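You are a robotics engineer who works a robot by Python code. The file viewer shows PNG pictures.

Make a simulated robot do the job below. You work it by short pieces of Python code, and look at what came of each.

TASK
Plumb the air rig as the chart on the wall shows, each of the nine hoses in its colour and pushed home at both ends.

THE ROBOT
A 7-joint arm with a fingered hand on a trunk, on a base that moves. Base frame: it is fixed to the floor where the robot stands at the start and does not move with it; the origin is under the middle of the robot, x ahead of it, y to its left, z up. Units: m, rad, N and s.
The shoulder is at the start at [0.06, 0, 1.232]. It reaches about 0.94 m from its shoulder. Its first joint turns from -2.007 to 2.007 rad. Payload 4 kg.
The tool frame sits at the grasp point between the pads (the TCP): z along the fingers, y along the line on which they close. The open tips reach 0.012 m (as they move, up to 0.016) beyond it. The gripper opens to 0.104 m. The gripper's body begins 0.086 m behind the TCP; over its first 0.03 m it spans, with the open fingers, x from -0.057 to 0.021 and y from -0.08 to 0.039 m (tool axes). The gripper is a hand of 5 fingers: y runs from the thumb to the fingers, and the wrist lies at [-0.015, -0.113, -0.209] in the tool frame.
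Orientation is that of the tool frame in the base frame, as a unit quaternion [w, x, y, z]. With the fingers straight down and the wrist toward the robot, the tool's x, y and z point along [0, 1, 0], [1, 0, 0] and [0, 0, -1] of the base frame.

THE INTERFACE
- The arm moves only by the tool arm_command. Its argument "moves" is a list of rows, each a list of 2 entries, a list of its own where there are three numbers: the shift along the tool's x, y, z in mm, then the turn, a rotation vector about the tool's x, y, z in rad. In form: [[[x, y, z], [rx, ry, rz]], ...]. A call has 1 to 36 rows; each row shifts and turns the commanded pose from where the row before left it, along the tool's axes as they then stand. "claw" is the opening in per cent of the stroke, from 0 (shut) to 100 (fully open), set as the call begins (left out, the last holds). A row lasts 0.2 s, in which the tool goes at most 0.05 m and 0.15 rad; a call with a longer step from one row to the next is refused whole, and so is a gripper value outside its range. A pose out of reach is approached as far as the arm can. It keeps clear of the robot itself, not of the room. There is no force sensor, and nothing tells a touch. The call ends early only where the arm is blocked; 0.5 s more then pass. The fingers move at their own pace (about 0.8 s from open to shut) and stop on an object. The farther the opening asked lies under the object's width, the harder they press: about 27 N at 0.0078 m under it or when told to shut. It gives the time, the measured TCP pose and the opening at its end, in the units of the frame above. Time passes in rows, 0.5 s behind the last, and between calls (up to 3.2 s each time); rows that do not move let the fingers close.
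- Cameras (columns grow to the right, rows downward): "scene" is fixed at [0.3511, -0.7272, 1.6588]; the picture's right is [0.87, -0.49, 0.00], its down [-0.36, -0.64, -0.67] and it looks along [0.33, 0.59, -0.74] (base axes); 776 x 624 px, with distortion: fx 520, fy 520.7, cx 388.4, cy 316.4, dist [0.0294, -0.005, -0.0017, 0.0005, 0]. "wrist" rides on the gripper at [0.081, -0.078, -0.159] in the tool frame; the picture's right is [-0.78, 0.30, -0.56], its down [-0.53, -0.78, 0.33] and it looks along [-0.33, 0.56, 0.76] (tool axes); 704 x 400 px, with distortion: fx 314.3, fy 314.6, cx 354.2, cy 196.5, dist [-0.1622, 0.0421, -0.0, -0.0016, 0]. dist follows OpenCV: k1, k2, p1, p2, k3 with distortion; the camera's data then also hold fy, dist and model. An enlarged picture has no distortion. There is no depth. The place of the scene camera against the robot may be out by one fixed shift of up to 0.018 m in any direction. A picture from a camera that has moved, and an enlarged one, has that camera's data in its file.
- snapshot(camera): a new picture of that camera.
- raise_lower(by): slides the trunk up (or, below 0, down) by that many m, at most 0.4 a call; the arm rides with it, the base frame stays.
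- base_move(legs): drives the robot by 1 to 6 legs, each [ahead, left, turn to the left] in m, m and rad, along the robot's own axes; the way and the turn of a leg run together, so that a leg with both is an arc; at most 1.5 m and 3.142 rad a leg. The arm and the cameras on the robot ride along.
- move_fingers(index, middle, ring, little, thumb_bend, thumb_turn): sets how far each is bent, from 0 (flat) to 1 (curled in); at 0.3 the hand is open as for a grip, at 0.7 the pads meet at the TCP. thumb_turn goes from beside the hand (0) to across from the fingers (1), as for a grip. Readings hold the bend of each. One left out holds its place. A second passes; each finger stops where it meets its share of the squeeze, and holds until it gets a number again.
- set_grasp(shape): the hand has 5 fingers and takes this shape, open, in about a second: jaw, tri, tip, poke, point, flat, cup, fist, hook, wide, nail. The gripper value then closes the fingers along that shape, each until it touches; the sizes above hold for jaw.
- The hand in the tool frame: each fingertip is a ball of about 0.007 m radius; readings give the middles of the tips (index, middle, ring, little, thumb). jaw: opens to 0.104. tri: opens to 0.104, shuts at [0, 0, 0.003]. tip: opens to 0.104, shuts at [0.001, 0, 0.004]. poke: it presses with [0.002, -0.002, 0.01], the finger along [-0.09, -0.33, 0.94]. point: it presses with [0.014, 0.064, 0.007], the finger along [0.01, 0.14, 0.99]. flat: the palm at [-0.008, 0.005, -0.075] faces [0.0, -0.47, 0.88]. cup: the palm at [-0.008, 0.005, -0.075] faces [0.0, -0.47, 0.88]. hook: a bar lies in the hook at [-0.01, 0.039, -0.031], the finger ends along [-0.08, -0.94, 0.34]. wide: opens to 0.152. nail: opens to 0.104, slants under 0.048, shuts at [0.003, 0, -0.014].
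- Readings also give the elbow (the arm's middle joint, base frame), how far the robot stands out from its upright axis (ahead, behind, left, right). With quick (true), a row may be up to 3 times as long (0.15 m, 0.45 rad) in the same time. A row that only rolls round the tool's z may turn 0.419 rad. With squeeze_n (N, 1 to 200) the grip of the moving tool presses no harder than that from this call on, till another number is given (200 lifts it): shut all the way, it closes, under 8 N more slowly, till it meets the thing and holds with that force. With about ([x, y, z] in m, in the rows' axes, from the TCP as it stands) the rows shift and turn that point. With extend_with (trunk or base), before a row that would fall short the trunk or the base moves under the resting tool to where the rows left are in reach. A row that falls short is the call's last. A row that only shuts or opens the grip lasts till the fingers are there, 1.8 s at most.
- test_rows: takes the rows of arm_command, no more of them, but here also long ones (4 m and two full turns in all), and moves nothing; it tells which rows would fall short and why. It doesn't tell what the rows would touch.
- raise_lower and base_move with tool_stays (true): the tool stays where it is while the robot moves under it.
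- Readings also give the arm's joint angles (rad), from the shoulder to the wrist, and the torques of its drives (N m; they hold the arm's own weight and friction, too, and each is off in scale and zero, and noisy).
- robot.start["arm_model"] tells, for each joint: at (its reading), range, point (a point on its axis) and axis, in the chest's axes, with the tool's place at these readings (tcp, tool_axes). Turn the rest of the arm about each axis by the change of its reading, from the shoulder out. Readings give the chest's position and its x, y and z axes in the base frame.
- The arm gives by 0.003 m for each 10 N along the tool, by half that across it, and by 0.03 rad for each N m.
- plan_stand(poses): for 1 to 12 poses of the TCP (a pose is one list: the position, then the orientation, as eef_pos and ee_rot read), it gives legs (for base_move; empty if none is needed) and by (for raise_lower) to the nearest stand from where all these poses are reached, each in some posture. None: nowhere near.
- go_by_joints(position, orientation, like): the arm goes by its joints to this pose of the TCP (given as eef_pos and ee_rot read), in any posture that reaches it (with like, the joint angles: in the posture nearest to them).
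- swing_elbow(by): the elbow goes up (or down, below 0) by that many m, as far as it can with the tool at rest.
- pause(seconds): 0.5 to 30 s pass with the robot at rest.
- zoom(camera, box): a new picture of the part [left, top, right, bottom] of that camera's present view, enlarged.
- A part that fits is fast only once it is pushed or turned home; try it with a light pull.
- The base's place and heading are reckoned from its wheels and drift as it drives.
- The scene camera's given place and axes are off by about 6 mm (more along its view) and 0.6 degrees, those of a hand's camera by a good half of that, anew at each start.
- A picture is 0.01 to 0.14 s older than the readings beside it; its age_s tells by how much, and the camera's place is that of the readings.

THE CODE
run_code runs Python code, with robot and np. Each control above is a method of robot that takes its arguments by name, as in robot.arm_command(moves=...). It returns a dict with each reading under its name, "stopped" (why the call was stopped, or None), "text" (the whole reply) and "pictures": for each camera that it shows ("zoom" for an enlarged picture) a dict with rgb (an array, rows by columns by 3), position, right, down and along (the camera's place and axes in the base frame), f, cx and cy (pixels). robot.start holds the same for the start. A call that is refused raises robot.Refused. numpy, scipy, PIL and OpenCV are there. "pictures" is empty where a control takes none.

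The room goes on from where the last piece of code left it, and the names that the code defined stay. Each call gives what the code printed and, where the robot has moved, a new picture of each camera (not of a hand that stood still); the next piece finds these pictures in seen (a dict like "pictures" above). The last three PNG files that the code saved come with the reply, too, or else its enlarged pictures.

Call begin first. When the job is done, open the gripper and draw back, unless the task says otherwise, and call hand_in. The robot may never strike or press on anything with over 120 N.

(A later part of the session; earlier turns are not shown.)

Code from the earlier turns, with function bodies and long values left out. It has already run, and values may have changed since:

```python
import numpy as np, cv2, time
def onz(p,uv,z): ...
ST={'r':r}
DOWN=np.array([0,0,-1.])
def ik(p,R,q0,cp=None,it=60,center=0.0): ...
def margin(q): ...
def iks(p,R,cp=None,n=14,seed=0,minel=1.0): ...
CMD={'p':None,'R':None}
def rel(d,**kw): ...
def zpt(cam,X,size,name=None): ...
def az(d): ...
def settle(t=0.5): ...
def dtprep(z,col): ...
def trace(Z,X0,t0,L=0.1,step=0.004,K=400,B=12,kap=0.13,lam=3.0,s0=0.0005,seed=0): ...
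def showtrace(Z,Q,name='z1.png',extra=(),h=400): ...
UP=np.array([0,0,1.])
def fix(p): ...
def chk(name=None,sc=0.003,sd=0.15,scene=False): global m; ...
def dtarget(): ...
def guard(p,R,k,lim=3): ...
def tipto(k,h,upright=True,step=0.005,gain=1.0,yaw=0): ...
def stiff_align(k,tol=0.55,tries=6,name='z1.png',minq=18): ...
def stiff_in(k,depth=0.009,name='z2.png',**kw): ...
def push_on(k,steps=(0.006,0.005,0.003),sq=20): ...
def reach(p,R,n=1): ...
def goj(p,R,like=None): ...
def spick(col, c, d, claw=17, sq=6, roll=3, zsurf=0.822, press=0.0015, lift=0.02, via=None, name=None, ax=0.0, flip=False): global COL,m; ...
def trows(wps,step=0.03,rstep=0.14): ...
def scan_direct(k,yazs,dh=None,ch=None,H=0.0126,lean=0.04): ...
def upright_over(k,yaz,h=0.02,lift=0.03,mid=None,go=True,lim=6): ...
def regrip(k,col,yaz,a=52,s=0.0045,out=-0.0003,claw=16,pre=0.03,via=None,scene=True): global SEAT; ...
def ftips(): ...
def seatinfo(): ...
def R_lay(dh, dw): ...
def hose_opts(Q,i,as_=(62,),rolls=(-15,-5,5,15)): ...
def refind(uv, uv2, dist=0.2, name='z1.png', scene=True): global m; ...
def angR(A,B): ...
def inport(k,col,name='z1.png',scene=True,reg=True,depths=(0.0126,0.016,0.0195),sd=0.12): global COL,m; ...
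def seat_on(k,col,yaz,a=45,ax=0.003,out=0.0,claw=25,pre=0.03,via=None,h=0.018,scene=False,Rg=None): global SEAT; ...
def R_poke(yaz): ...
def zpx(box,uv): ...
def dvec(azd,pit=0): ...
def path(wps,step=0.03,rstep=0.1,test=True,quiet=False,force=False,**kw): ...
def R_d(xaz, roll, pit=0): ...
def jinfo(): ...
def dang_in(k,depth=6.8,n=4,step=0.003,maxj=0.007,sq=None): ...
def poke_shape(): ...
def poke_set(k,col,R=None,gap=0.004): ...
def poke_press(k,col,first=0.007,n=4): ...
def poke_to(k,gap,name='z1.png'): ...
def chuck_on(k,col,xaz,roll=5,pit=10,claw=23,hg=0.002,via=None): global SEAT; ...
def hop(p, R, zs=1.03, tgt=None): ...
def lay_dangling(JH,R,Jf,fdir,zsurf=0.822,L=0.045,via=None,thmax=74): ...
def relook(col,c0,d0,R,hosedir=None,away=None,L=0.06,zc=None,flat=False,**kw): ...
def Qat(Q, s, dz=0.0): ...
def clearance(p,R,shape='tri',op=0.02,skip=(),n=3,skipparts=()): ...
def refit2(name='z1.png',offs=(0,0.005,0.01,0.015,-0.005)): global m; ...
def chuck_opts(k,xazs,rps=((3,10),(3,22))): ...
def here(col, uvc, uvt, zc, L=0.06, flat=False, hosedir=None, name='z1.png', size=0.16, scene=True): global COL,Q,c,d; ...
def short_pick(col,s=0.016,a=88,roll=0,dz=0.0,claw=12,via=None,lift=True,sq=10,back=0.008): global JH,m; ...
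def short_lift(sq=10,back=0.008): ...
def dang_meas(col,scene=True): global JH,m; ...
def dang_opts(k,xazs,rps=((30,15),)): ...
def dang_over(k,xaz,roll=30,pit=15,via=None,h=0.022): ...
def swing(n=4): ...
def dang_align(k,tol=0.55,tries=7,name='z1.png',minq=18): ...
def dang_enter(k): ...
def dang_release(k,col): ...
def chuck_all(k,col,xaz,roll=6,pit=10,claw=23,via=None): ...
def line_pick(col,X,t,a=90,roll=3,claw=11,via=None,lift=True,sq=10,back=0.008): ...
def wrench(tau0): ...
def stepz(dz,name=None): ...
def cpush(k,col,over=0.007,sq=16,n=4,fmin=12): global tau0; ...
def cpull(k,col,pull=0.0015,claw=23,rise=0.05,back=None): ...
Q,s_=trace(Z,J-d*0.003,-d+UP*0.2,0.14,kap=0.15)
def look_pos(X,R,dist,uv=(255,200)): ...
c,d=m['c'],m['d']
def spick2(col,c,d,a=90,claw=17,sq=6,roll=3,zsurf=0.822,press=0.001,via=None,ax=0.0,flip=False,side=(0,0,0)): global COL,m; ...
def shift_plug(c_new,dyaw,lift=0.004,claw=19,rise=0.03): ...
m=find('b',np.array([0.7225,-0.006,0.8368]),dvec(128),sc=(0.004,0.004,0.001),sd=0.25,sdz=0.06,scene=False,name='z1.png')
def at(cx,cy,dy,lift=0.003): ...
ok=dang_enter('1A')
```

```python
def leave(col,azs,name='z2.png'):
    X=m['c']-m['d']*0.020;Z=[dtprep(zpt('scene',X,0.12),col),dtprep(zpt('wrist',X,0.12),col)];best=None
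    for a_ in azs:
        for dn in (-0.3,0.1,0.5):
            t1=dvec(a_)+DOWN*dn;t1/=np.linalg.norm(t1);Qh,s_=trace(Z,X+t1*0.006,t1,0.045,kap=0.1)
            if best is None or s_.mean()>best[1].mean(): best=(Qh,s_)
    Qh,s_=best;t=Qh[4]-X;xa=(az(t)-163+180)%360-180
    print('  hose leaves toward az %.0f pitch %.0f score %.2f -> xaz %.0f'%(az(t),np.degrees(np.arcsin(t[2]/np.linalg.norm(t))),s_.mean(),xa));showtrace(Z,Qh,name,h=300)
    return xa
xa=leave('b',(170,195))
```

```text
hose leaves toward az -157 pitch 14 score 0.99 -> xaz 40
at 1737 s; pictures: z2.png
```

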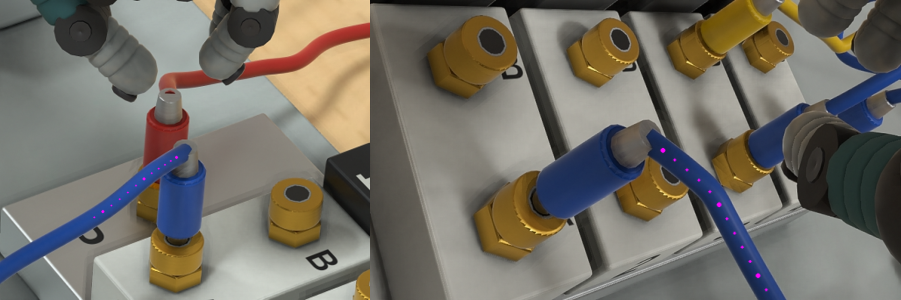

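```python
ok=chuck_all('1A','b',38,6,10)
```

```text
clear [(22.8, 'itip', '1B')] [(18.6, 'idip', '1B')]
  t=1740.0 inl [72, 77] reg 3.3 [ 0.   0.1 -0.2] hand [ 6.  -0.6 35.4] H 18.0 tilt [0.8 0.6] open 0.0231
   e [  1.1   0.2 -30.5]
   e(kin) [-1.4 -0.3  2. ]
at [ 0.8802 -0.0212  0.9157] err mm [-4.  -2.4 -0.2] rad [-0.005 -0.     0.   ] open 0.0231
   e(kin) [ 2.2  1.2 -1.4]
  t=1743.4 inl [55, 96] reg 3.2 [-0.1  0.6 -0.7] hand [1.3 2.7 5.8] H 18.0 tilt [0.4 0.4] open 0.0231
   e [ 1.7  0.4 -0.4]
at [ 0.8817 -0.0196  0.9144] err mm [-4.3 -1.2 -1.1] rad [-0.003  0.     0.   ] open 0.0231
  t=1744.5 inl [57, 98] reg 3.2 [ 0.4  0.3 -0.4] hand [-0.2  2.9  5.8] H 18.0 tilt [0.5 0.4] open 0.0231
   e [ 0.6 -0.7 -0.2]
   [[7.8, 9.7, 4.0], [-8.7, 10.4, 4.4], [0.0, -11.8, 1.6]] 0.0079
at [ 0.8837 -0.0202  0.9079] err mm [-2.3 -1.8  4.8] rad [-0.004 -0.002 -0.   ] open 0.0074
  t=1748.1 inl [46, 65] reg 2.6 [-0.1  0.3 -0.3] hand [-1.2  1.4  3.4] H 13.7 tilt [1.6 0.3] open 0.0074
    give [-2.4 -1.8  4.8] F [ 0.3 -0.9 -8.4] [[9.1, 7.5, 3.1], [-10.1, 10.4, 3.8], [-3.2, -11.4, 0.9]]
at [ 0.8842 -0.0202  0.9063] err mm [-2.5 -1.9  5.7] rad [-0.004 -0.002 -0.   ] open 0.0076
  t=1749.1 inl [41, 64] reg 2.7 [-0.1 -0.3  0.3] hand [-1.8  1.6  3.7] H 12.7 tilt [0.  0.3] open 0.0076
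    give [-2.4 -1.8  5.6] F [  3.1  -1.3 -11.9] [[8.7, 7.6, 3.4], [-10.1, 10.4, 3.8], [-3.2, -11.4, 0.9]]
at [ 0.8842 -0.0202  0.906 ] err mm [-2.5 -2.   7.9] rad [-0.006 -0.003 -0.002] open 0.0077
  t=1750.1 inl [41, 59] reg 2.6 [-0.1 -0.4  0.5] hand [-1.8  1.7  3.5] H 12.9 tilt [0.1 0.4] open 0.0077
    give [-2.5 -2.   7.8] F [  2.4  -1.9 -14.8] [[8.7, 7.6, 3.4], [-10.1, 10.4, 3.8], [-3.2, -11.4, 0.9]]
pushed True
   pull: hand rose 2.1 mm, give 0.6 F [-1.3  0.1 -0.5]
  t=1751.5 inl [49, 68] reg 2.8 [-0.7 -0.4  0.5] hand [-1.2  1.7  4.7] H 12.7 tilt [0.1 0.2] open 0.0067
at [ 0.8842 -0.0196  0.9053] err mm [-2.5 -1.4  7.4] rad [-0.008 -0.004 -0.002] open 0.0077
at [ 0.8842 -0.0196  0.9058] err mm [-2.5 -1.4  2.9] rad [-0.007 -0.001 -0.002] open 0.0076
  t=1756.7 inl [63, 70] reg 3.1 [ 1.2  0.9 -1.1] hand [ 5.9 -2.7 48.4] H 12.0 tilt [ 0.2 -0.5] open 0.023
{'DO': 'b', 'DS': 'y', 'PI': 'y', 'PO': 'b', '4A': 'b', '3B': 'y', '3A': 'b', 'P': 'r', 'SUP': 'r', 'SI': 'b', '1A': 'b'}
at 1757 s; pictures: scene, wrist, z2.png, z1.png, z3.png
```

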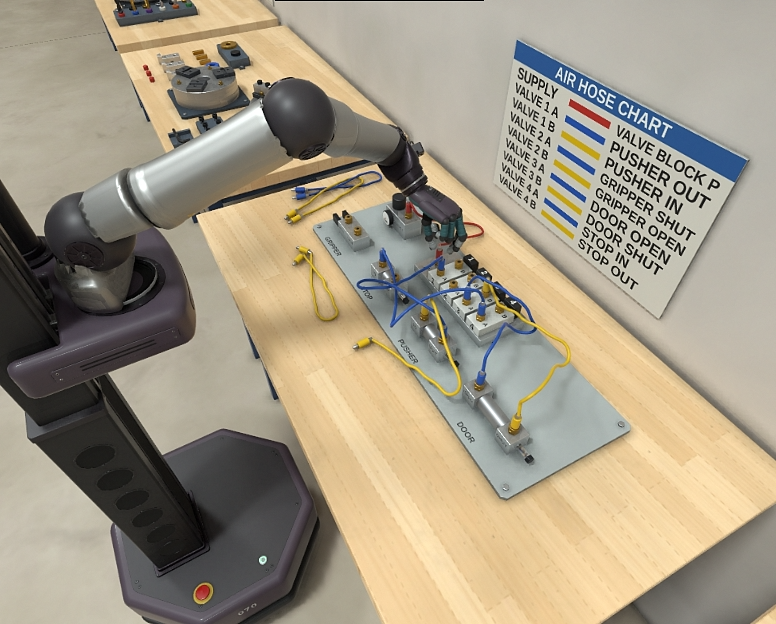

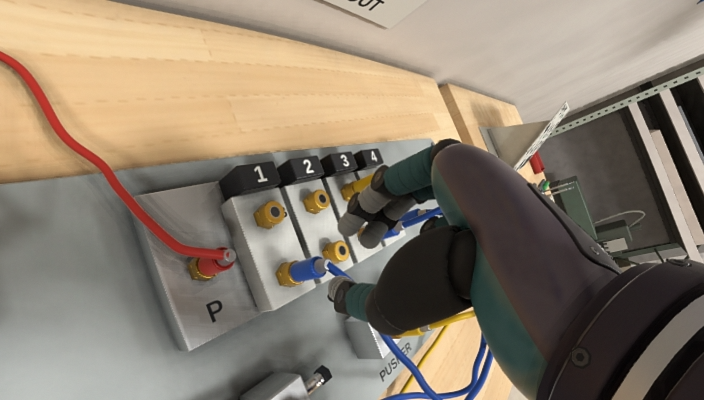

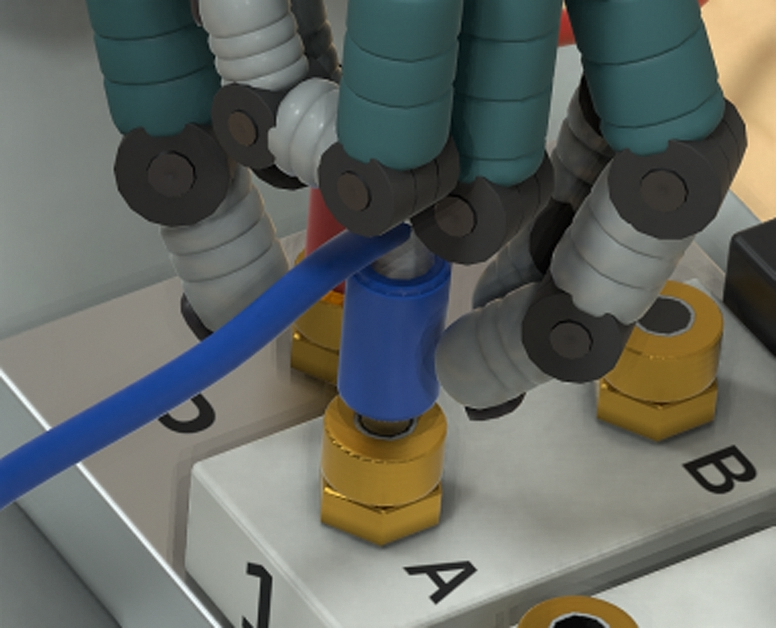

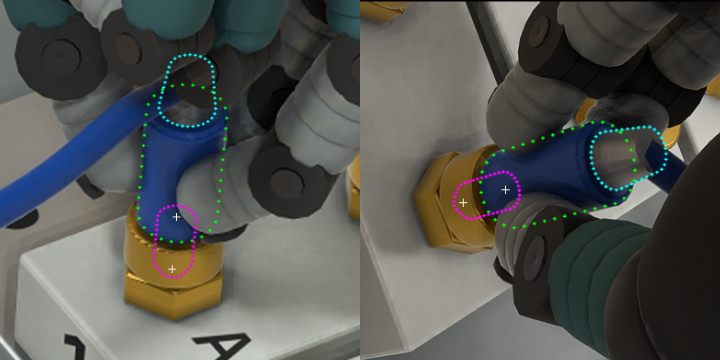

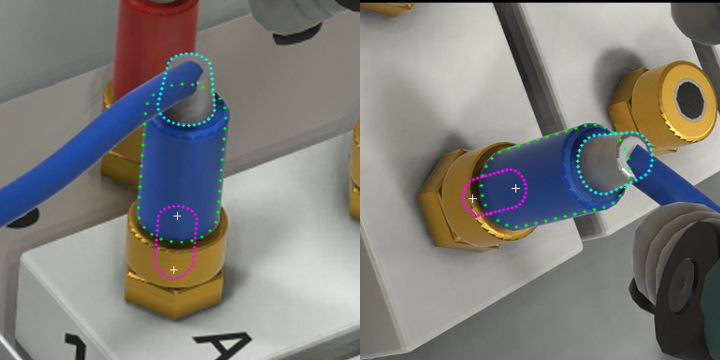

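```python
path([(CMD['p']+UP*0.09,None),(np.array([0.80,0.10,1.10]),R_d(70,10,5))],step=0.035,quiet=True,claw=16);settle()
zpt('scene',np.array([0.77,-0.1,0.9]),0.36,'z1.png')
R1=R_d(100,10,0)
path([(np.array([0.62,0.22,1.10]),R1)],step=0.035,quiet=True);settle()
```

```text
at [0.796  0.0995 1.0991] err mm [-4.  -0.5 -0.9] rad [ 0.001 -0.004  0.003] open 0.0155
at [0.6156 0.22   1.0959] err mm [-4.4 -0.  -4.1] rad [ 0.    -0.     0.001] open 0.0155
at 1762 s; pictures: scene, wrist, z1.png
```

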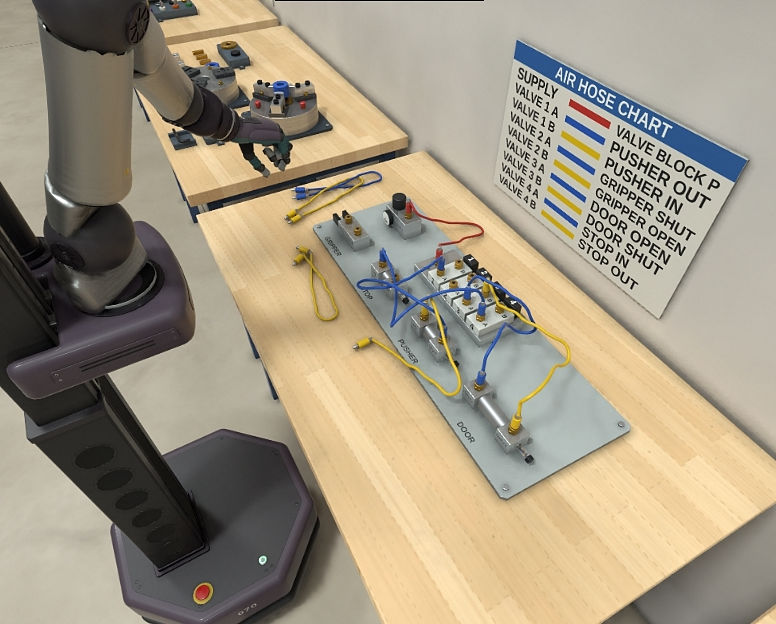

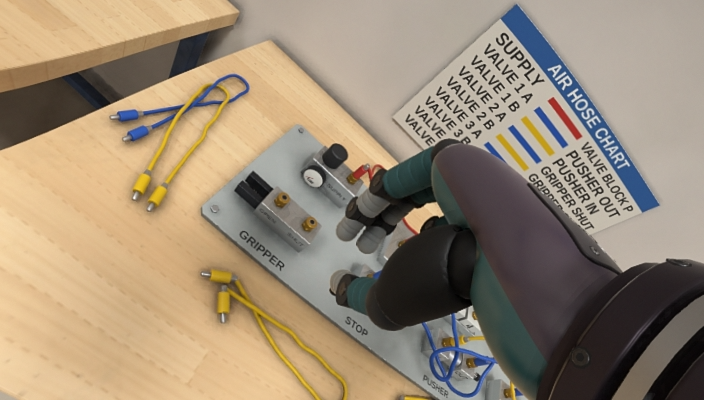

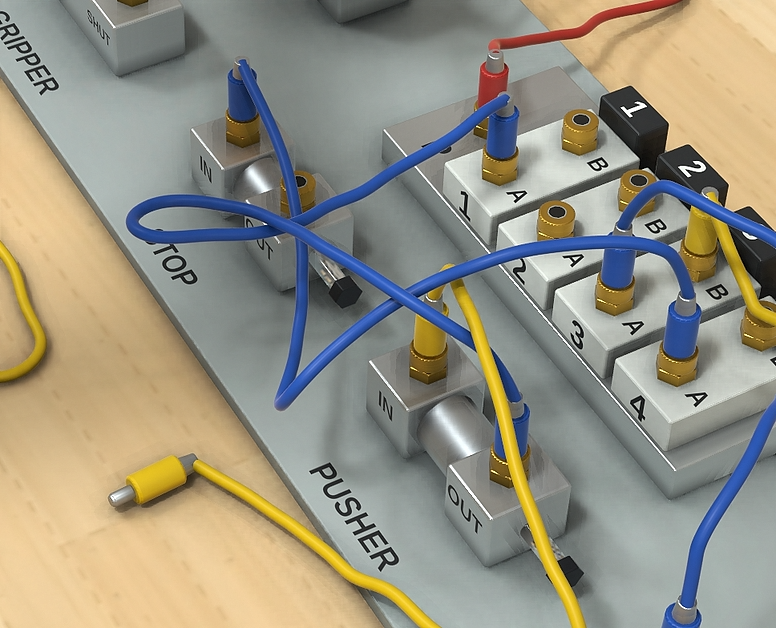

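```python
for nm,uv in (('Y1a',(141,185)),('Y1b',(158,195)),('B1a',(127,116)),('B1b',(138,134)),('Y1apex',(218,86)),('B1apex',(243,79)),('edge1',(0,150)),('edge2',(270,41))):
    print(nm,np.round(onz(seen['wrist'],uv,0.828),3))
JH=np.array([0.0205,-0.005,0.007])
for k in ('GS','GO','2A','2B'):
    print(k);dang_opts(k,(-45,-30,-15,0,15),rps=((15,10),))
X=np.array([0.78,0.5,0.825]);zpt('scene',X,0.36,'z1.png');zpt('wrist',X,0.36,'z2.png')
```

```text
Y1a [0.695 0.415 0.828]
Y1b [0.7   0.39  0.828]
B1a [0.761 0.509 0.828]
B1b [0.751 0.477 0.828]
Y1apex [0.936 0.48  0.828]
B1apex [0.999 0.468 0.828]
edge1 [0.618 0.542 0.828]
edge2 [1.174 0.52  0.828]
GS
15 10 -45 [(39.6, 'ttip', 'GO')] (32, 'idip', None) (12, 'idip', None)
15 10 -30 [(42.5, 'ttip', 'GO')] (28, 'idip', None) (6, 'idip', None)
15 10 -15 [(45.6, 'ttip', 'grip')] (26, 'idip', 0.06) (3, 'idip', 0.06)
15 10 0 [(45.7, 'ttip', 'grip')] (24, 'itip', 0.24) (2, 'itip', 0.24)
15 10 15 [(45.7, 'ttip', 'grip')] (23, 'mtip', 0.4) (0, 'itip', 0.4)
GO
15 10 -45 [(45.7, 'ttip', 'grip')] (33, 'itip', None) (13, 'itip', None)
15 10 -30 [(45.7, 'ttip', 'grip')] (29, 'idip', None) (7, 'idip', None)
15 10 -15 [(45.7, 'ttip', 'grip')] (27, 'itip', None) (4, 'idip', None)
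15 10 0 [(45.7, 'itip', 'GS')] (25, 'itip', 0.13) (3, 'itip', 0.13)
15 10 15 [(43.8, 'itip', 'GS')] (24, 'mtip', 0.32) (1, 'itip', 0.32)
2A
15 10 -45 [(20.5, 'tdip', '1Atop')] (22, 'idip', None) (4, 'idip', None)
15 10 -30 [(21.4, 'tdip', '1Atop')] (20, 'idip', 0.05) (-1, 'idip', 0.05)
15 10 -15 [(17.0, 'imid', '3Ahose')] (20, 'itip', 0.3) (0, 'idip', 0.3)
15 10 0 [(13.7, 'idip', '3Ahose')] (17, 'mdip', 0.49) (-3, 'mdip', 0.49)
15 10 15 [(12.4, 'idip', '3Ahose')] (13, 'mtip', 0.65) (-2, 'mdip', 0.65)
2B
15 10 -45 [(31.0, 'imid', '3Ahose')] (23, 'idip', None) (3, 'idip', None)
15 10 -30 [(29.1, 'idip', '3Btop')] (21, 'idip', None) (0, 'idip', None)
15 10 -15 [(24.0, 'idip', '3Btop')] (21, 'itip', 0.16) (0, 'itip', 0.16)
15 10 0 [(20.6, 'idip', '3Btop')] (18, 'mdip', 0.42) (-3, 'mdip', 0.42)
15 10 15 [(19.5, 'idip', '3Btop')] (14, 'mtip', 0.61) (-2, 'mtip', 0.61)
at 1762 s; pictures: z1.png, z2.png
```

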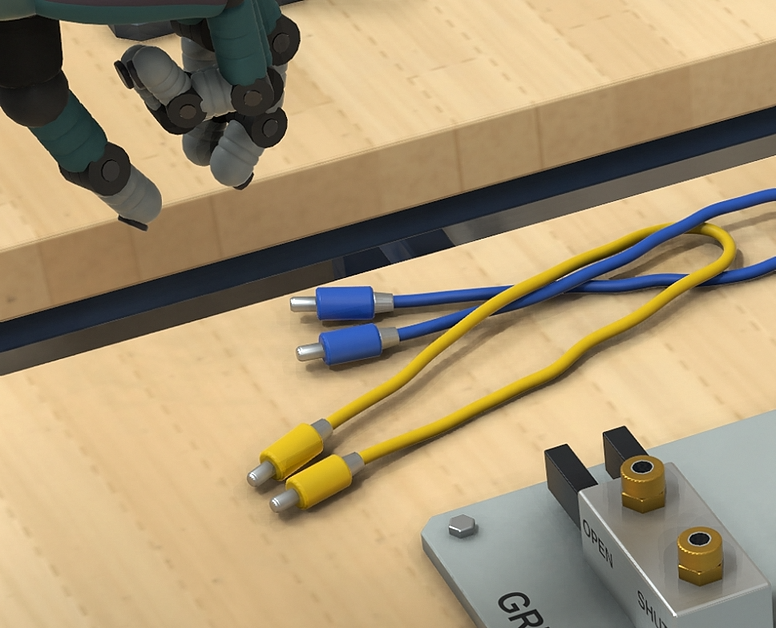

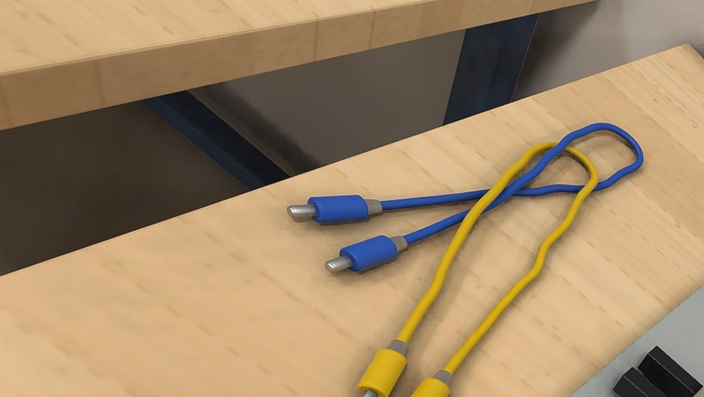

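```python
print(np.round(ST['r']['joint angles'],2))
Xp=np.array([0.735,0.425,0.83])
for xaz in (180,195,210):
    R=R_d(xaz,0,0)
    s=iks(Xp,R,n=10,minel=1.08)
    print(xaz,[(round(o[0],2),np.round(o[1],1).tolist()) for o in s[:3]])
    q,e,el=ik(Xp,R,ST['r']['joint angles'],center=0.3);print('   cont',np.round(q,2),round(e,4),round(margin(q),2))
print(robot.start['arm_model'] if False else '')
for k in ('GS','GO'):
    print(k);dang_opts(k,(30,45,60,90),rps=((28,12),))
```

```text
[ 0.77  0.46  1.62  2.37  1.41 -0.8  -1.27]
180 [(1.2, [-0.0, 1.5, 0.9, 1.2, -0.6, 0.5, -0.9]), (1.2, [-0.1, 1.4, 0.7, 1.2, -0.1, 0.4, -1.2]), (1.2, [-0.3, 1.2, 0.3, 1.2, 0.6, 0.5, -1.7])]
   cont [-0.37  1.24  0.28  1.23  0.7   0.49 -1.74] 0.0 1.2
195 [(1.05, [-0.1, 1.5, 1.0, 1.1, -0.6, 0.7, -1.2]), (1.05, [-0.1, 1.5, 0.8, 1.1, -0.3, 0.7, -1.4]), (1.05, [-0.5, 1.3, 0.1, 1.1, 0.8, 0.8, -1.9])]
   cont [-0.36  1.31  0.31  1.09  0.53  0.72 -1.8 ] 0.0 1.05
210 [(0.88, [-0.1, 1.6, 1.1, 0.9, -0.6, 1.0, -1.5]), (0.88, [-0.3, 1.4, 0.4, 0.9, 0.3, 0.9, -1.8]), (0.88, [-0.5, 1.4, 0.1, 0.9, 0.6, 1.0, -2.0])]
   cont [-0.37  1.38  0.36  0.91  0.36  0.94 -1.88] 0.0 0.88

GS
28 12 30 [(45.2, 'ttip', 'grip')] (22, 'mtip', 0.49) (2, 'mtip', 0.49)
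28 12 45 [(45.2, 'ttip', 'grip')] (21, 'mtip', 0.61) (-2, 'mtip', 0.61)
28 12 60 [(45.2, 'ttip', 'grip')] (19, 'ttip', 0.69) (-1, 'ttip', 0.69)
28 12 90 [(45.2, 'ttip', 'grip')] (18, 'ttip', 0.67) (-4, 'ttip', 0.67)
GO
28 12 30 [(45.3, 'ttip', 'grip')] (24, 'mtip', 0.42) (3, 'mtip', 0.42)
28 12 45 [(44.2, 'mtip', 'GS')] (22, 'mtip', 0.56) (-1, 'mtip', 0.56)
28 12 60 [(41.2, 'ttip', 'GS')] (20, 'ttip', 0.66) (0, 'ttip', 0.66)
28 12 90 [(37.0, 'ttip', 'GS')] (19, 'ttip', 0.77) (-4, 'ttip', 0.77)
at 1762 s; pictures: none, as the robot has not moved
```

```python
w=seen['wrist'];c0=onz(w,(142,184),0.8288);t0=onz(w,(134,200),0.8288);d0=(t0-c0)/np.linalg.norm(t0-c0);print(c0,az(d0))
R1=R_d(195,0,0)
relook('y',c0,d0,R1,flat=True,L=0.07,via=[(np.array([0.68,0.33,1.03]),R_d(150,5,0))],name='z2.png')
print(np.round(Q[:10],4))
```

```text
[0.6966 0.4147 0.8288] -157.13807254628708
 clear [(176.6, 'mtip', 'grip', 1.0), (54.0, 'ttip', 'table', 1.0)]
at [0.7762 0.4091 0.8868] err mm [-4.7 -2.3 -0.9] rad [-0.006  0.001  0.007] open 0.0155
c [0.6979 0.4172 0.8288] az -157 pitch -2 inl [89, 104] hose az -159 z [9.5 9.9 9.9 9.5 9.2 9.1 9.3 8.9 8.1 7. ] score [0.8 0.8 0.8 0.8 0.8 0.8 0.8 0.4 0.  0. ]
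[[0.7216 0.4261 0.8315]
 [0.7249 0.4274 0.8318]
 [0.7283 0.4287 0.8319]
 [0.7319 0.4301 0.8319]
 [0.7355 0.4315 0.8319]
 [0.7392 0.433  0.8318]
 [0.743  0.4345 0.8315]
 [0.7468 0.4359 0.8313]
 [0.7505 0.4373 0.8312]
 [0.7543 0.4387 0.8311]]
at 1767 s; pictures: scene, wrist, z2.png
```

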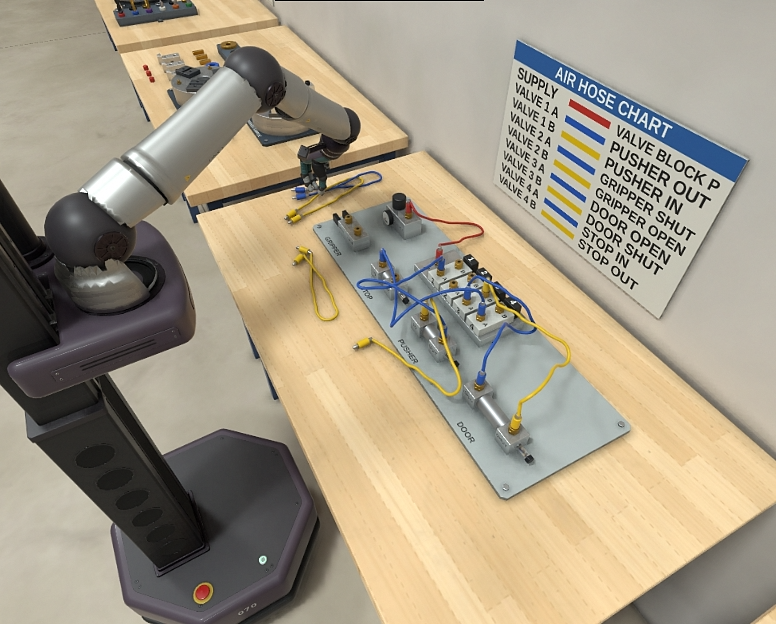

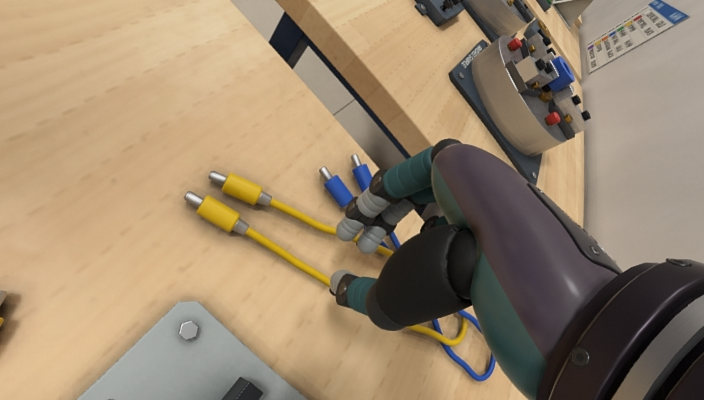

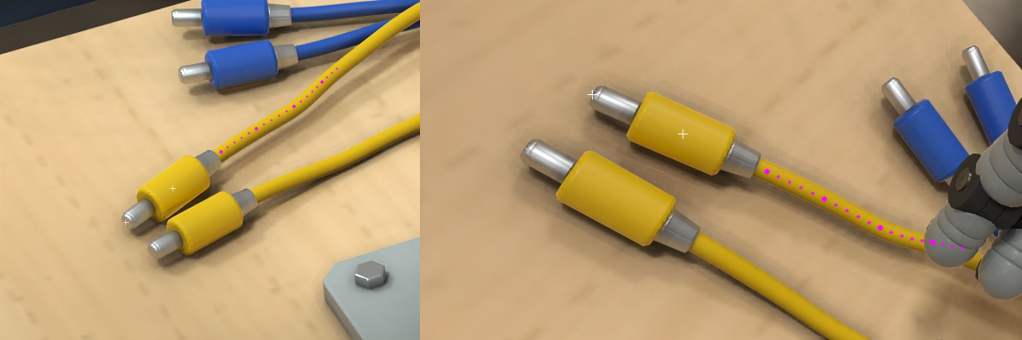

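```python
A=Q[:6];t=A[0]-A[-1];t[2]=0;t/=np.linalg.norm(t);X=Qat(Q,0.016)[3].copy();X[2]=0.8296;print(X,az(t),np.linalg.norm((X-c)[:2]))
line_pick('y',X,t,a=90,roll=3,claw=11,lift=False)
```

```text
[0.7337 0.4308 0.8296] -158.75994191232317 0.03827229176782652
 clear [(39.5, 'itip', 'table', 1.0), (15.5, 'itip', 'table', 1.0), (-0.4, 'itip', 'table', 1.0)]
  t=1768.9 locate score 1.00 inl [93] shift [ 0.5  0.2 -0.3] hand [34.9  1.8 20. ] a=87.6 dy=-0.02
  t=1770.8 locate score 1.00 inl [94] shift [-0.2 -0.4 -1.1] hand [37.5  0.6  3.1] a=88.1 dy=-0.03
   e [-0.5 -0.4 -1.2]
  t=1772.0 locate score 1.00 inl [67] shift [ 1.1 -0.4 -0.6] hand [37.6  1.5  4.6] a=87.0 dy=-0.02
   e [-0.3  0.4  0.3]
   give [-3.1 -1.7 -1.1] z 0.8335999999999998
at 1772 s; pictures: scene, wrist, z1.png
```

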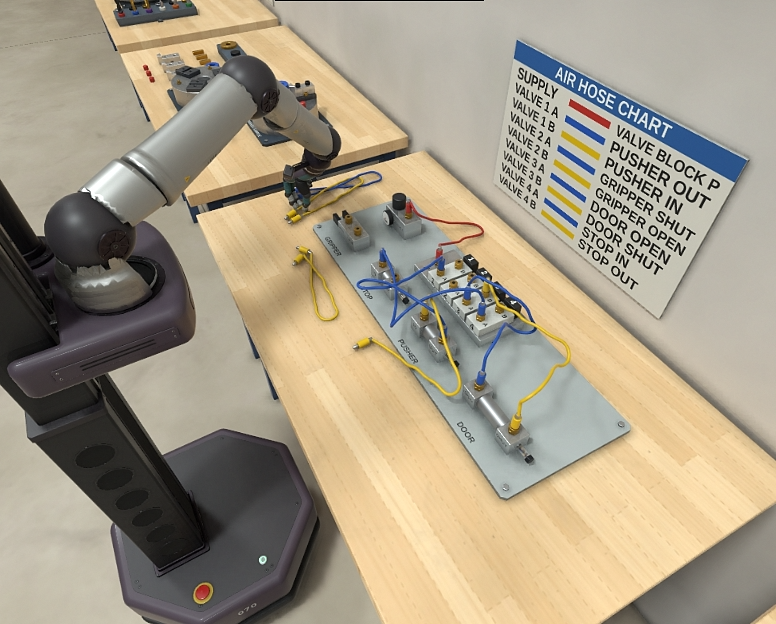

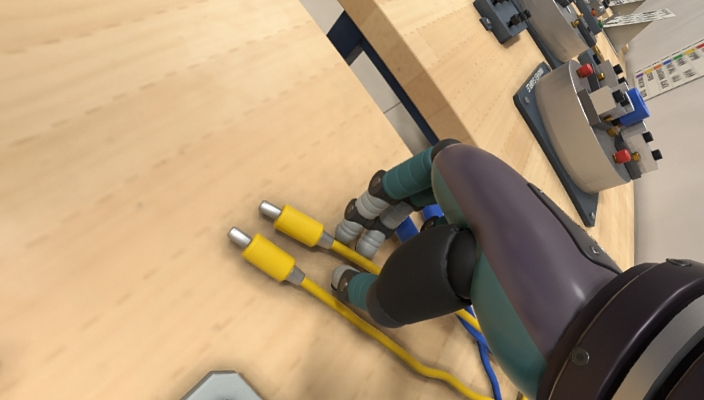

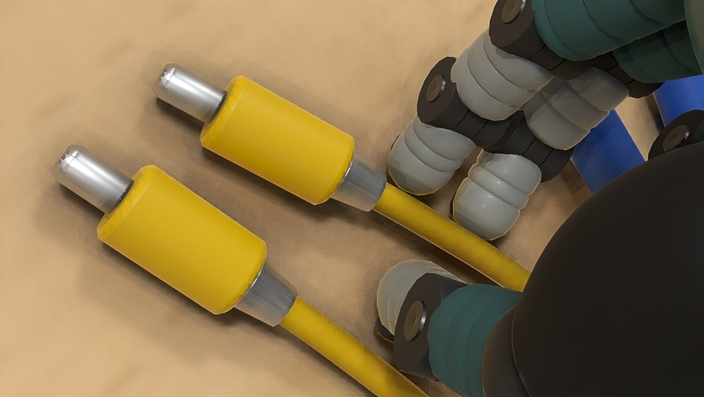

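```python
rel(-CMD['R'][:,0]*0.0008+DOWN*0.0008,test=False,quiet=True)
short_lift(10,0.012)
dang_meas('y')
zpt('scene',np.array([0.82,0.47,0.85]),0.36,'z3.png')
```

```text
[[10.1, 4.0, 4.8], [-8.4, 5.6, 6.1], [1.2, -13.9, 5.4]]
[[10.6, 3.4, 5.7], [-10.3, 4.1, 6.3], [-0.2, -11.7, 4.4]]
  t=1780.2 score 1.42 inl [57, 66] c [0.73   0.4234 0.8663] az 119 pitch -86 | hand [20.3 -4.7 28.7] a=0.6 dy=0.12
JH [20.1 -7.   8.9]
at 1782 s; pictures: scene, wrist, z2.png, z1.png, z3.png
```

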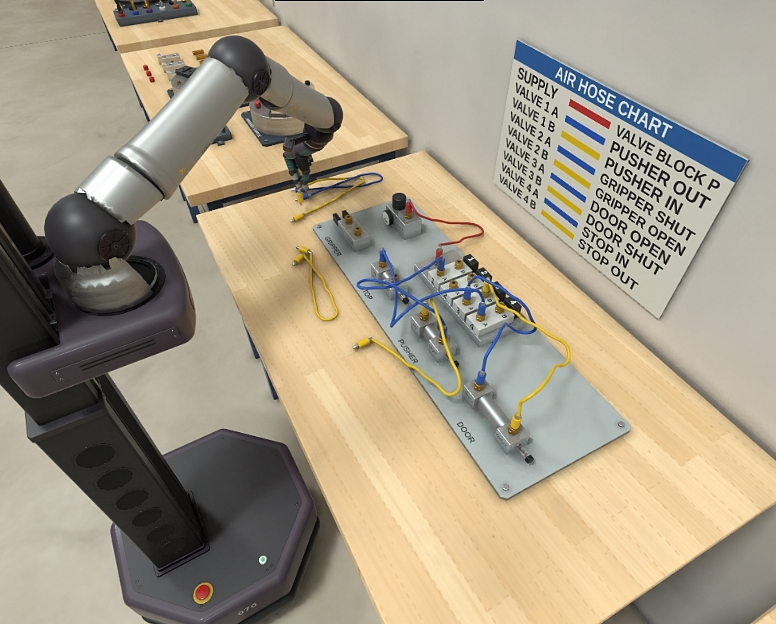

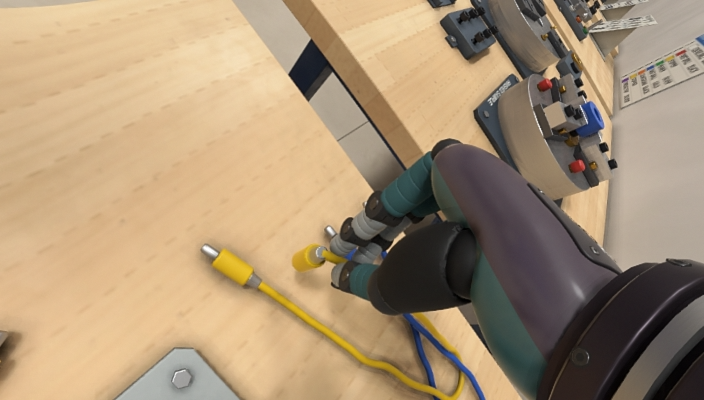

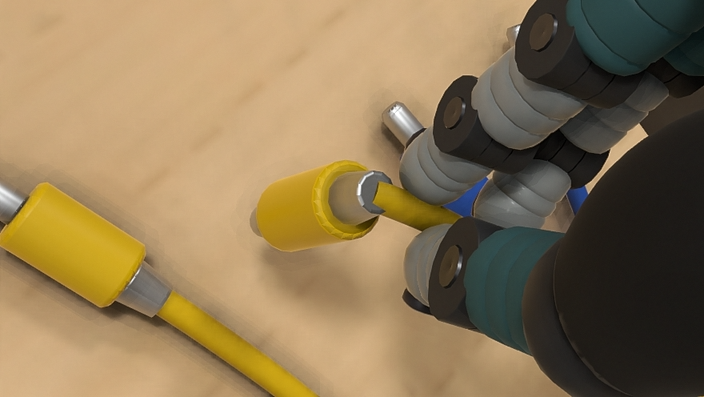

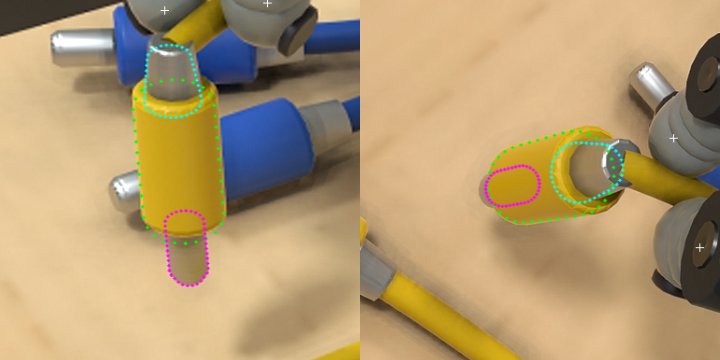

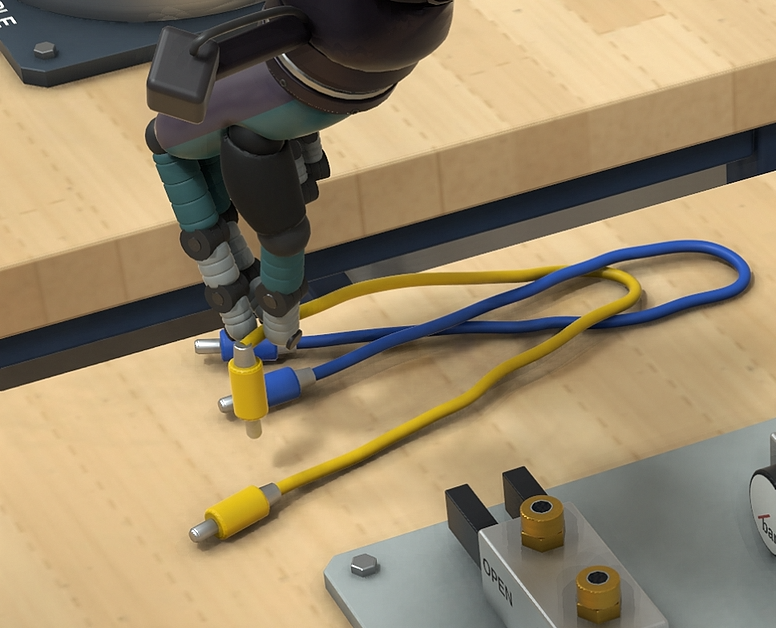

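```python
path([(np.array([0.77,0.435,1.0]),R_d(195,0,-10)),(np.array([0.80,0.435,1.12]),R_d(190,5,-30))],step=0.018,rstep=0.06,quiet=True);settle()
print(ftips())
zpt('scene',np.array([0.84,0.46,0.95]),0.45,'z1.png')
```

```text
TEST: would fall short: row 12, 13 (row 12: joint 4 at its end (1 is at the shoulder); short by 0.017 m and 0.052 rad; no clear posture reaches the last pose from here; it does with the base 0.1 m ahead and 0.0 to the left; it does with the tool turned by [0.367, -0.314, -0.209] rad about the base axes; with extend_with the robot looks for a place from which the rows are in reach)
Traceback (most recent call last):
  File "code356", line 1, in <module>
    path([(np.array([0.77,0.435,1.0]),R_d(195,0,-10)),(np.array([0.80,0.435,1.12]),R_d(190,5,-30))],step=0.018,rstep=0.06,quiet=True);settle()
    ~~~~^^^^^^^^^^^^^^^^^^^^^^^^^^^^^^^^^^^^^^^^^^^^^^^^^^^^^^^^^^^^^^^^^^^^^^^^^^^^^^^^^^^^^^^^^^^^^^^^^^^^^^^^^^^^^^^^^^^^^^^^^^^^^
  File "code230", line 16, in path
    return _path0(wps,step=step,rstep=rstep,test=test,quiet=quiet,**kw)
  File "code8", line 28, in path
    raise RuntimeError('unreachable')
RuntimeError: unreachable
at 1782 s; pictures: scene, wrist
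```

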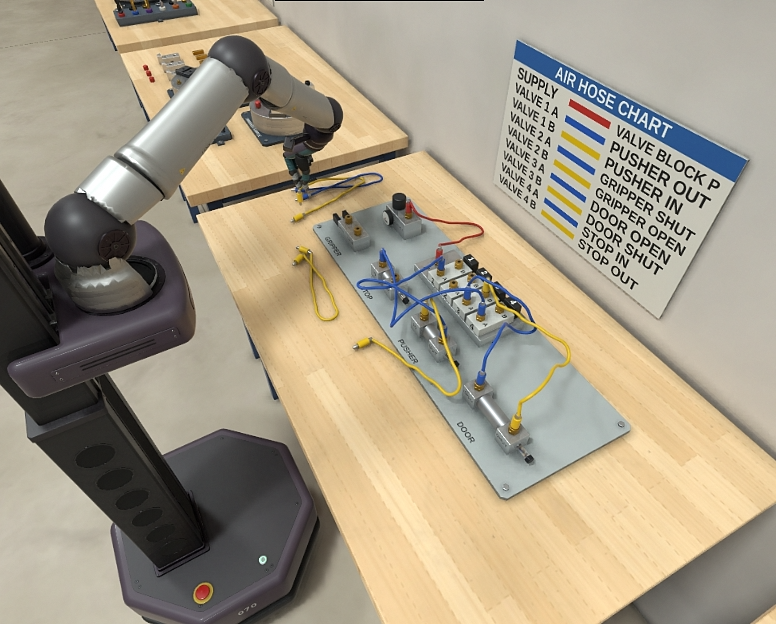

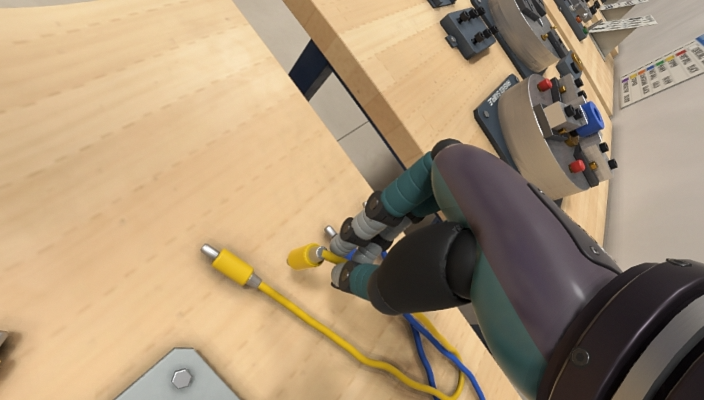

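```python
path([(np.array([0.76,0.435,1.0]),R_d(185,10,-8)),(np.array([0.78,0.43,1.12]),R_d(165,20,-22))],step=0.018,rstep=0.06,quiet=True);settle()
print(ftips())
zpt('scene',np.array([0.84,0.46,0.95]),0.45,'z1.png')
```

```text
[[9.3, 5.3, 5.7], [-10.3, 4.1, 6.3], [-0.2, -11.7, 4.4]]
at 1788 s; pictures: scene, wrist, z1.png
```

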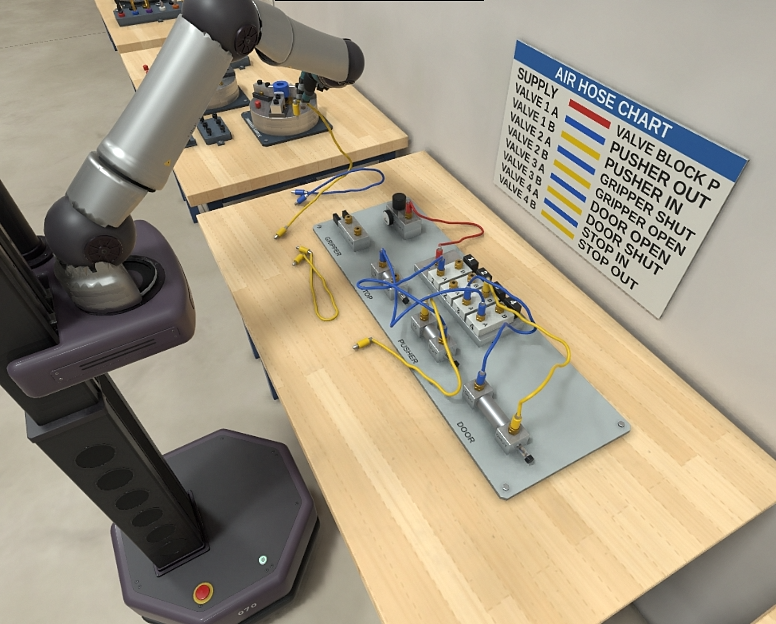

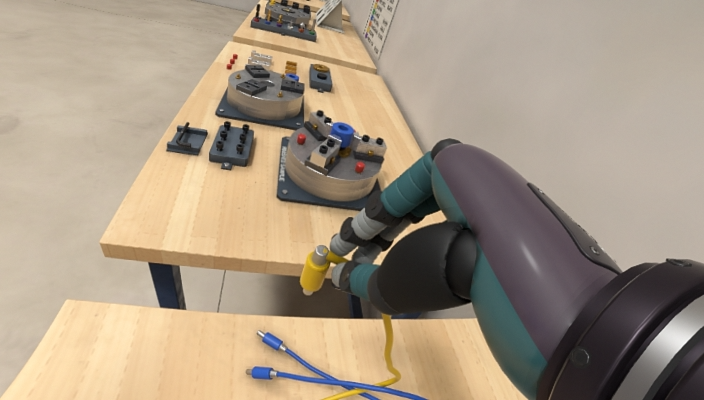

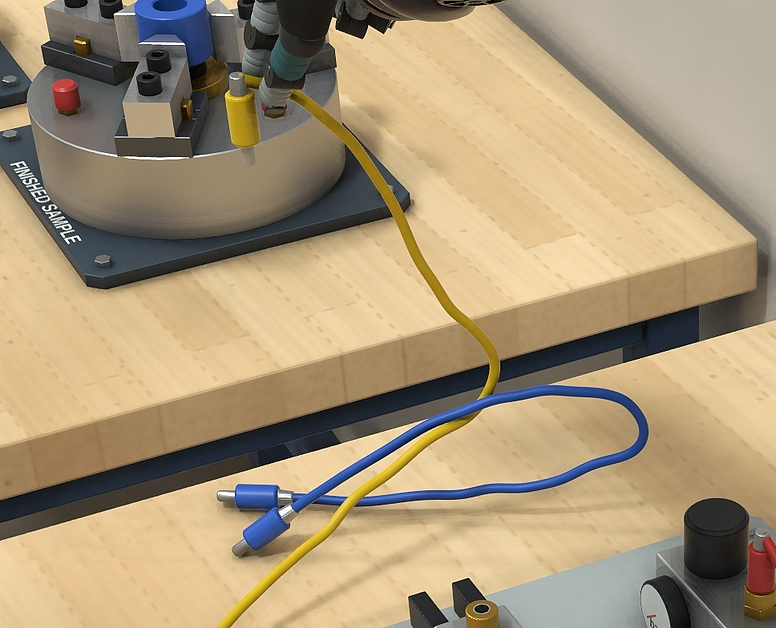

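```python
path([(np.array([0.79,0.43,1.24]),R_d(150,25,-35))],step=0.015,rstep=0.06,quiet=True);settle(1.0)
print(ftips())
zpt('scene',np.array([0.82,0.45,0.95]),0.45,'z1.png')
```

```text
at [0.7843 0.4288 1.2392] err mm [-5.7 -1.2 -0.8] rad [-0.001 -0.004  0.001] open 0.0
[[9.3, 5.3, 5.7], [-10.3, 4.1, 6.3], [-0.4, -11.2, 4.5]]
at 1792 s; pictures: scene, wrist, z1.png
```

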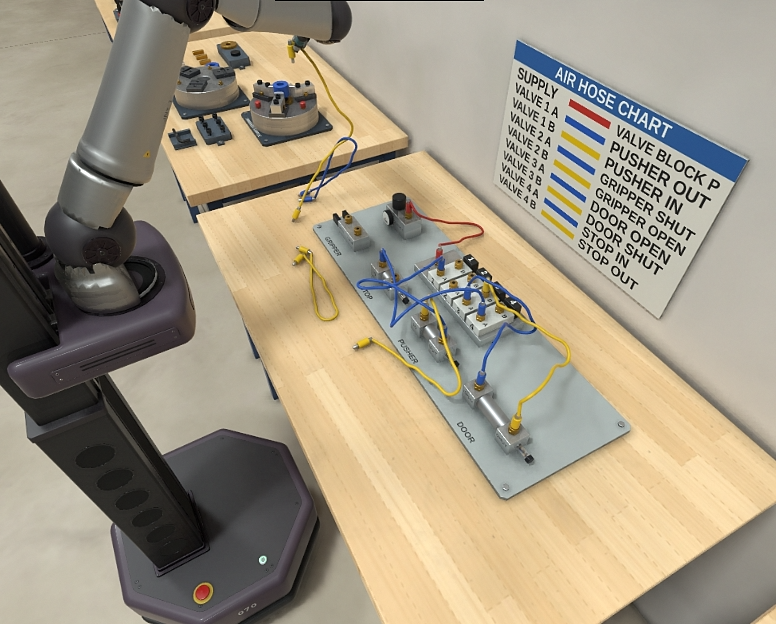

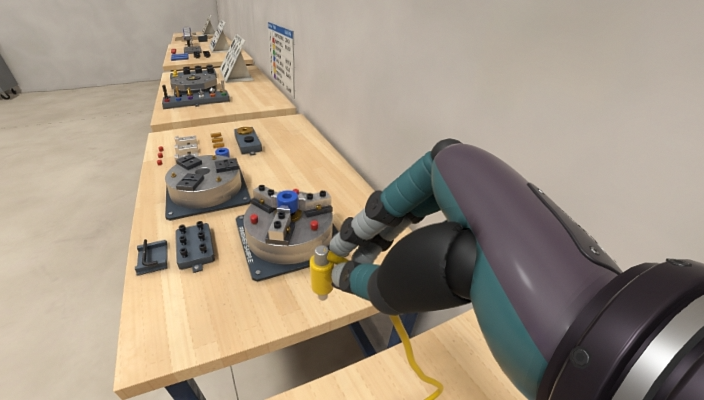

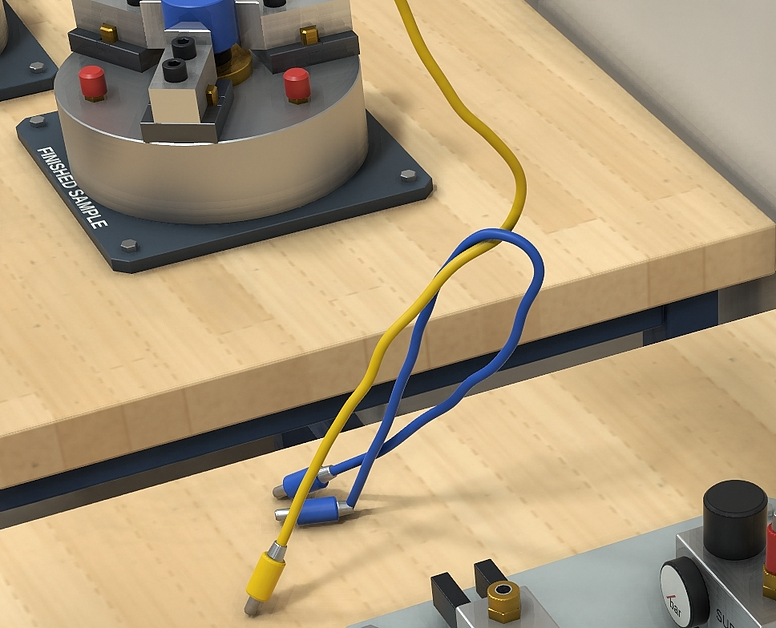

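```python
path([(np.array([0.86,0.42,1.29]),R_d(135,30,-35))],step=0.012,rstep=0.05,quiet=True);settle(1.0)
print(ftips())
zpt('scene',np.array([0.85,0.44,0.95]),0.45,'z1.png')
```

```text
at [0.8547 0.4187 1.2879] err mm [-5.3 -1.3 -2.1] rad [-0.003 -0.005  0.002] open 0.0
[[9.3, 5.3, 5.7], [-10.3, 4.1, 6.3], [-0.4, -11.2, 4.5]]
at 1796 s; pictures: scene, wrist, z1.png
```

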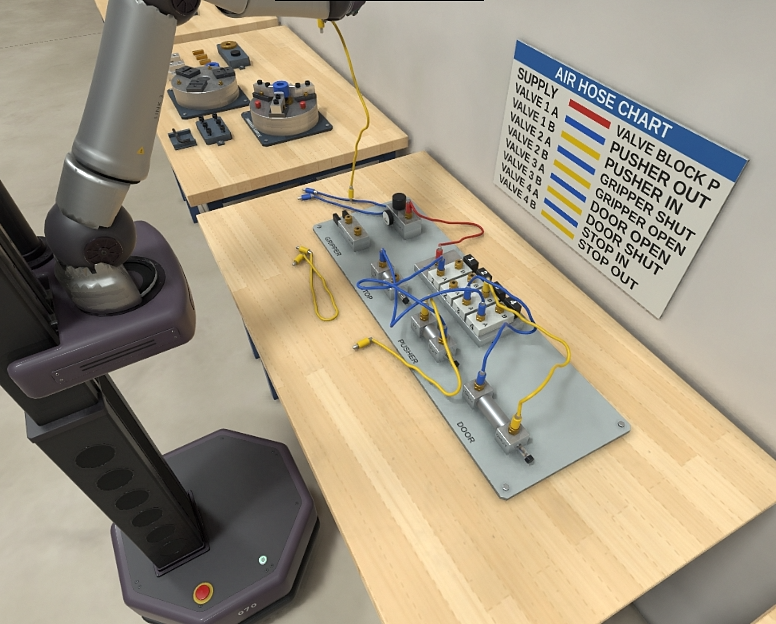

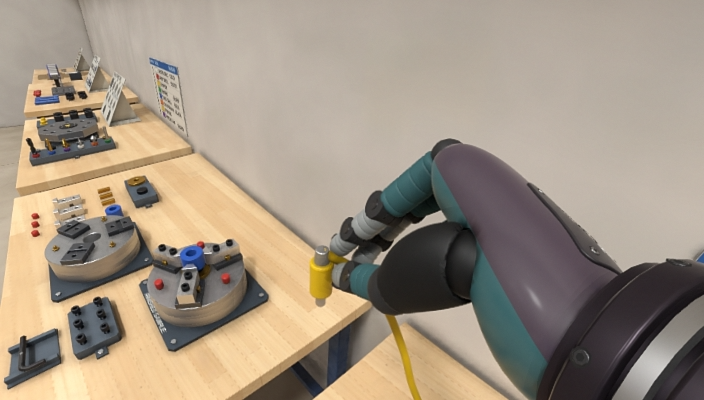

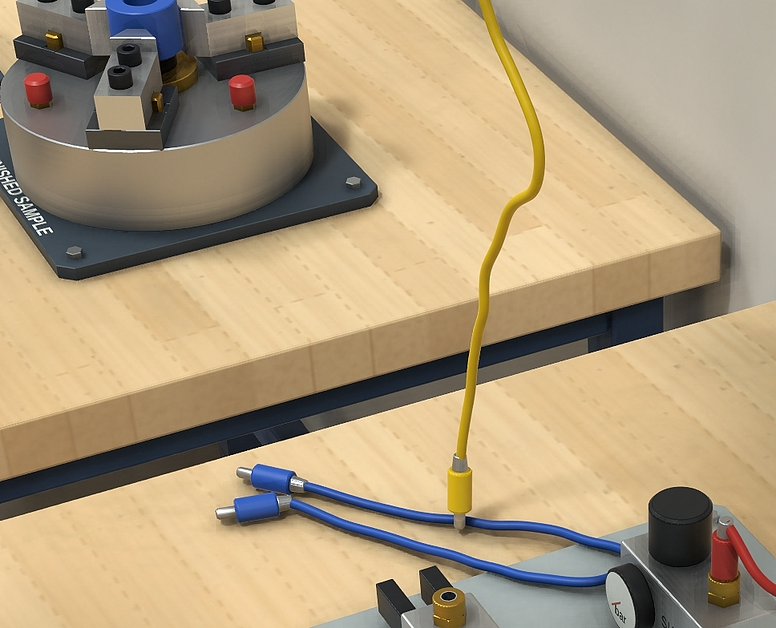

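```python
wps=[(np.array([0.85,0.42,1.345]),None),(np.array([0.74,0.44,1.345]),R_d(100,25,-35)),(np.array([0.65,0.46,1.345]),R_d(55,20,-35))]
q=ST['r']['joint angles']
for p_,R_ in wps:
    q,e,el=ik(p_,CMD['R'] if R_ is None else R_,q,center=0.3);print(np.round(q,2),round(e,4),round(margin(q),2),el)
path(wps,step=0.012,rstep=0.05,quiet=True);settle(2.0)
print(ftips(),np.round(ST['r']['joint angles'],2))
```

```text
[-0.17  0.54  0.31  1.2   1.03  0.57 -0.68] 0.0 0.85 [0.4566 0.0613 1.4893]
[-1.66  0.34 -1.11  1.62  0.1   0.21  0.89] 0.0 0.29 [0.2689 0.1453 1.5195]
[-1.95  1.17 -1.92  1.32  0.51  1.13  1.44] 0.0 0.01 [0.1608 0.3299 1.3249]
at [0.6426 0.4581 1.3453] err mm [-7.4 -1.9  0.3] rad [ 0.001 -0.004  0.006] open 0.0
[[9.3, 5.3, 5.7], [-10.3, 4.1, 6.3], [-1.0, -10.4, 4.3]] [-1.52  0.39 -0.42  1.35 -0.97  1.32  2.3 ]
at 1808 s; pictures: scene, wrist
```

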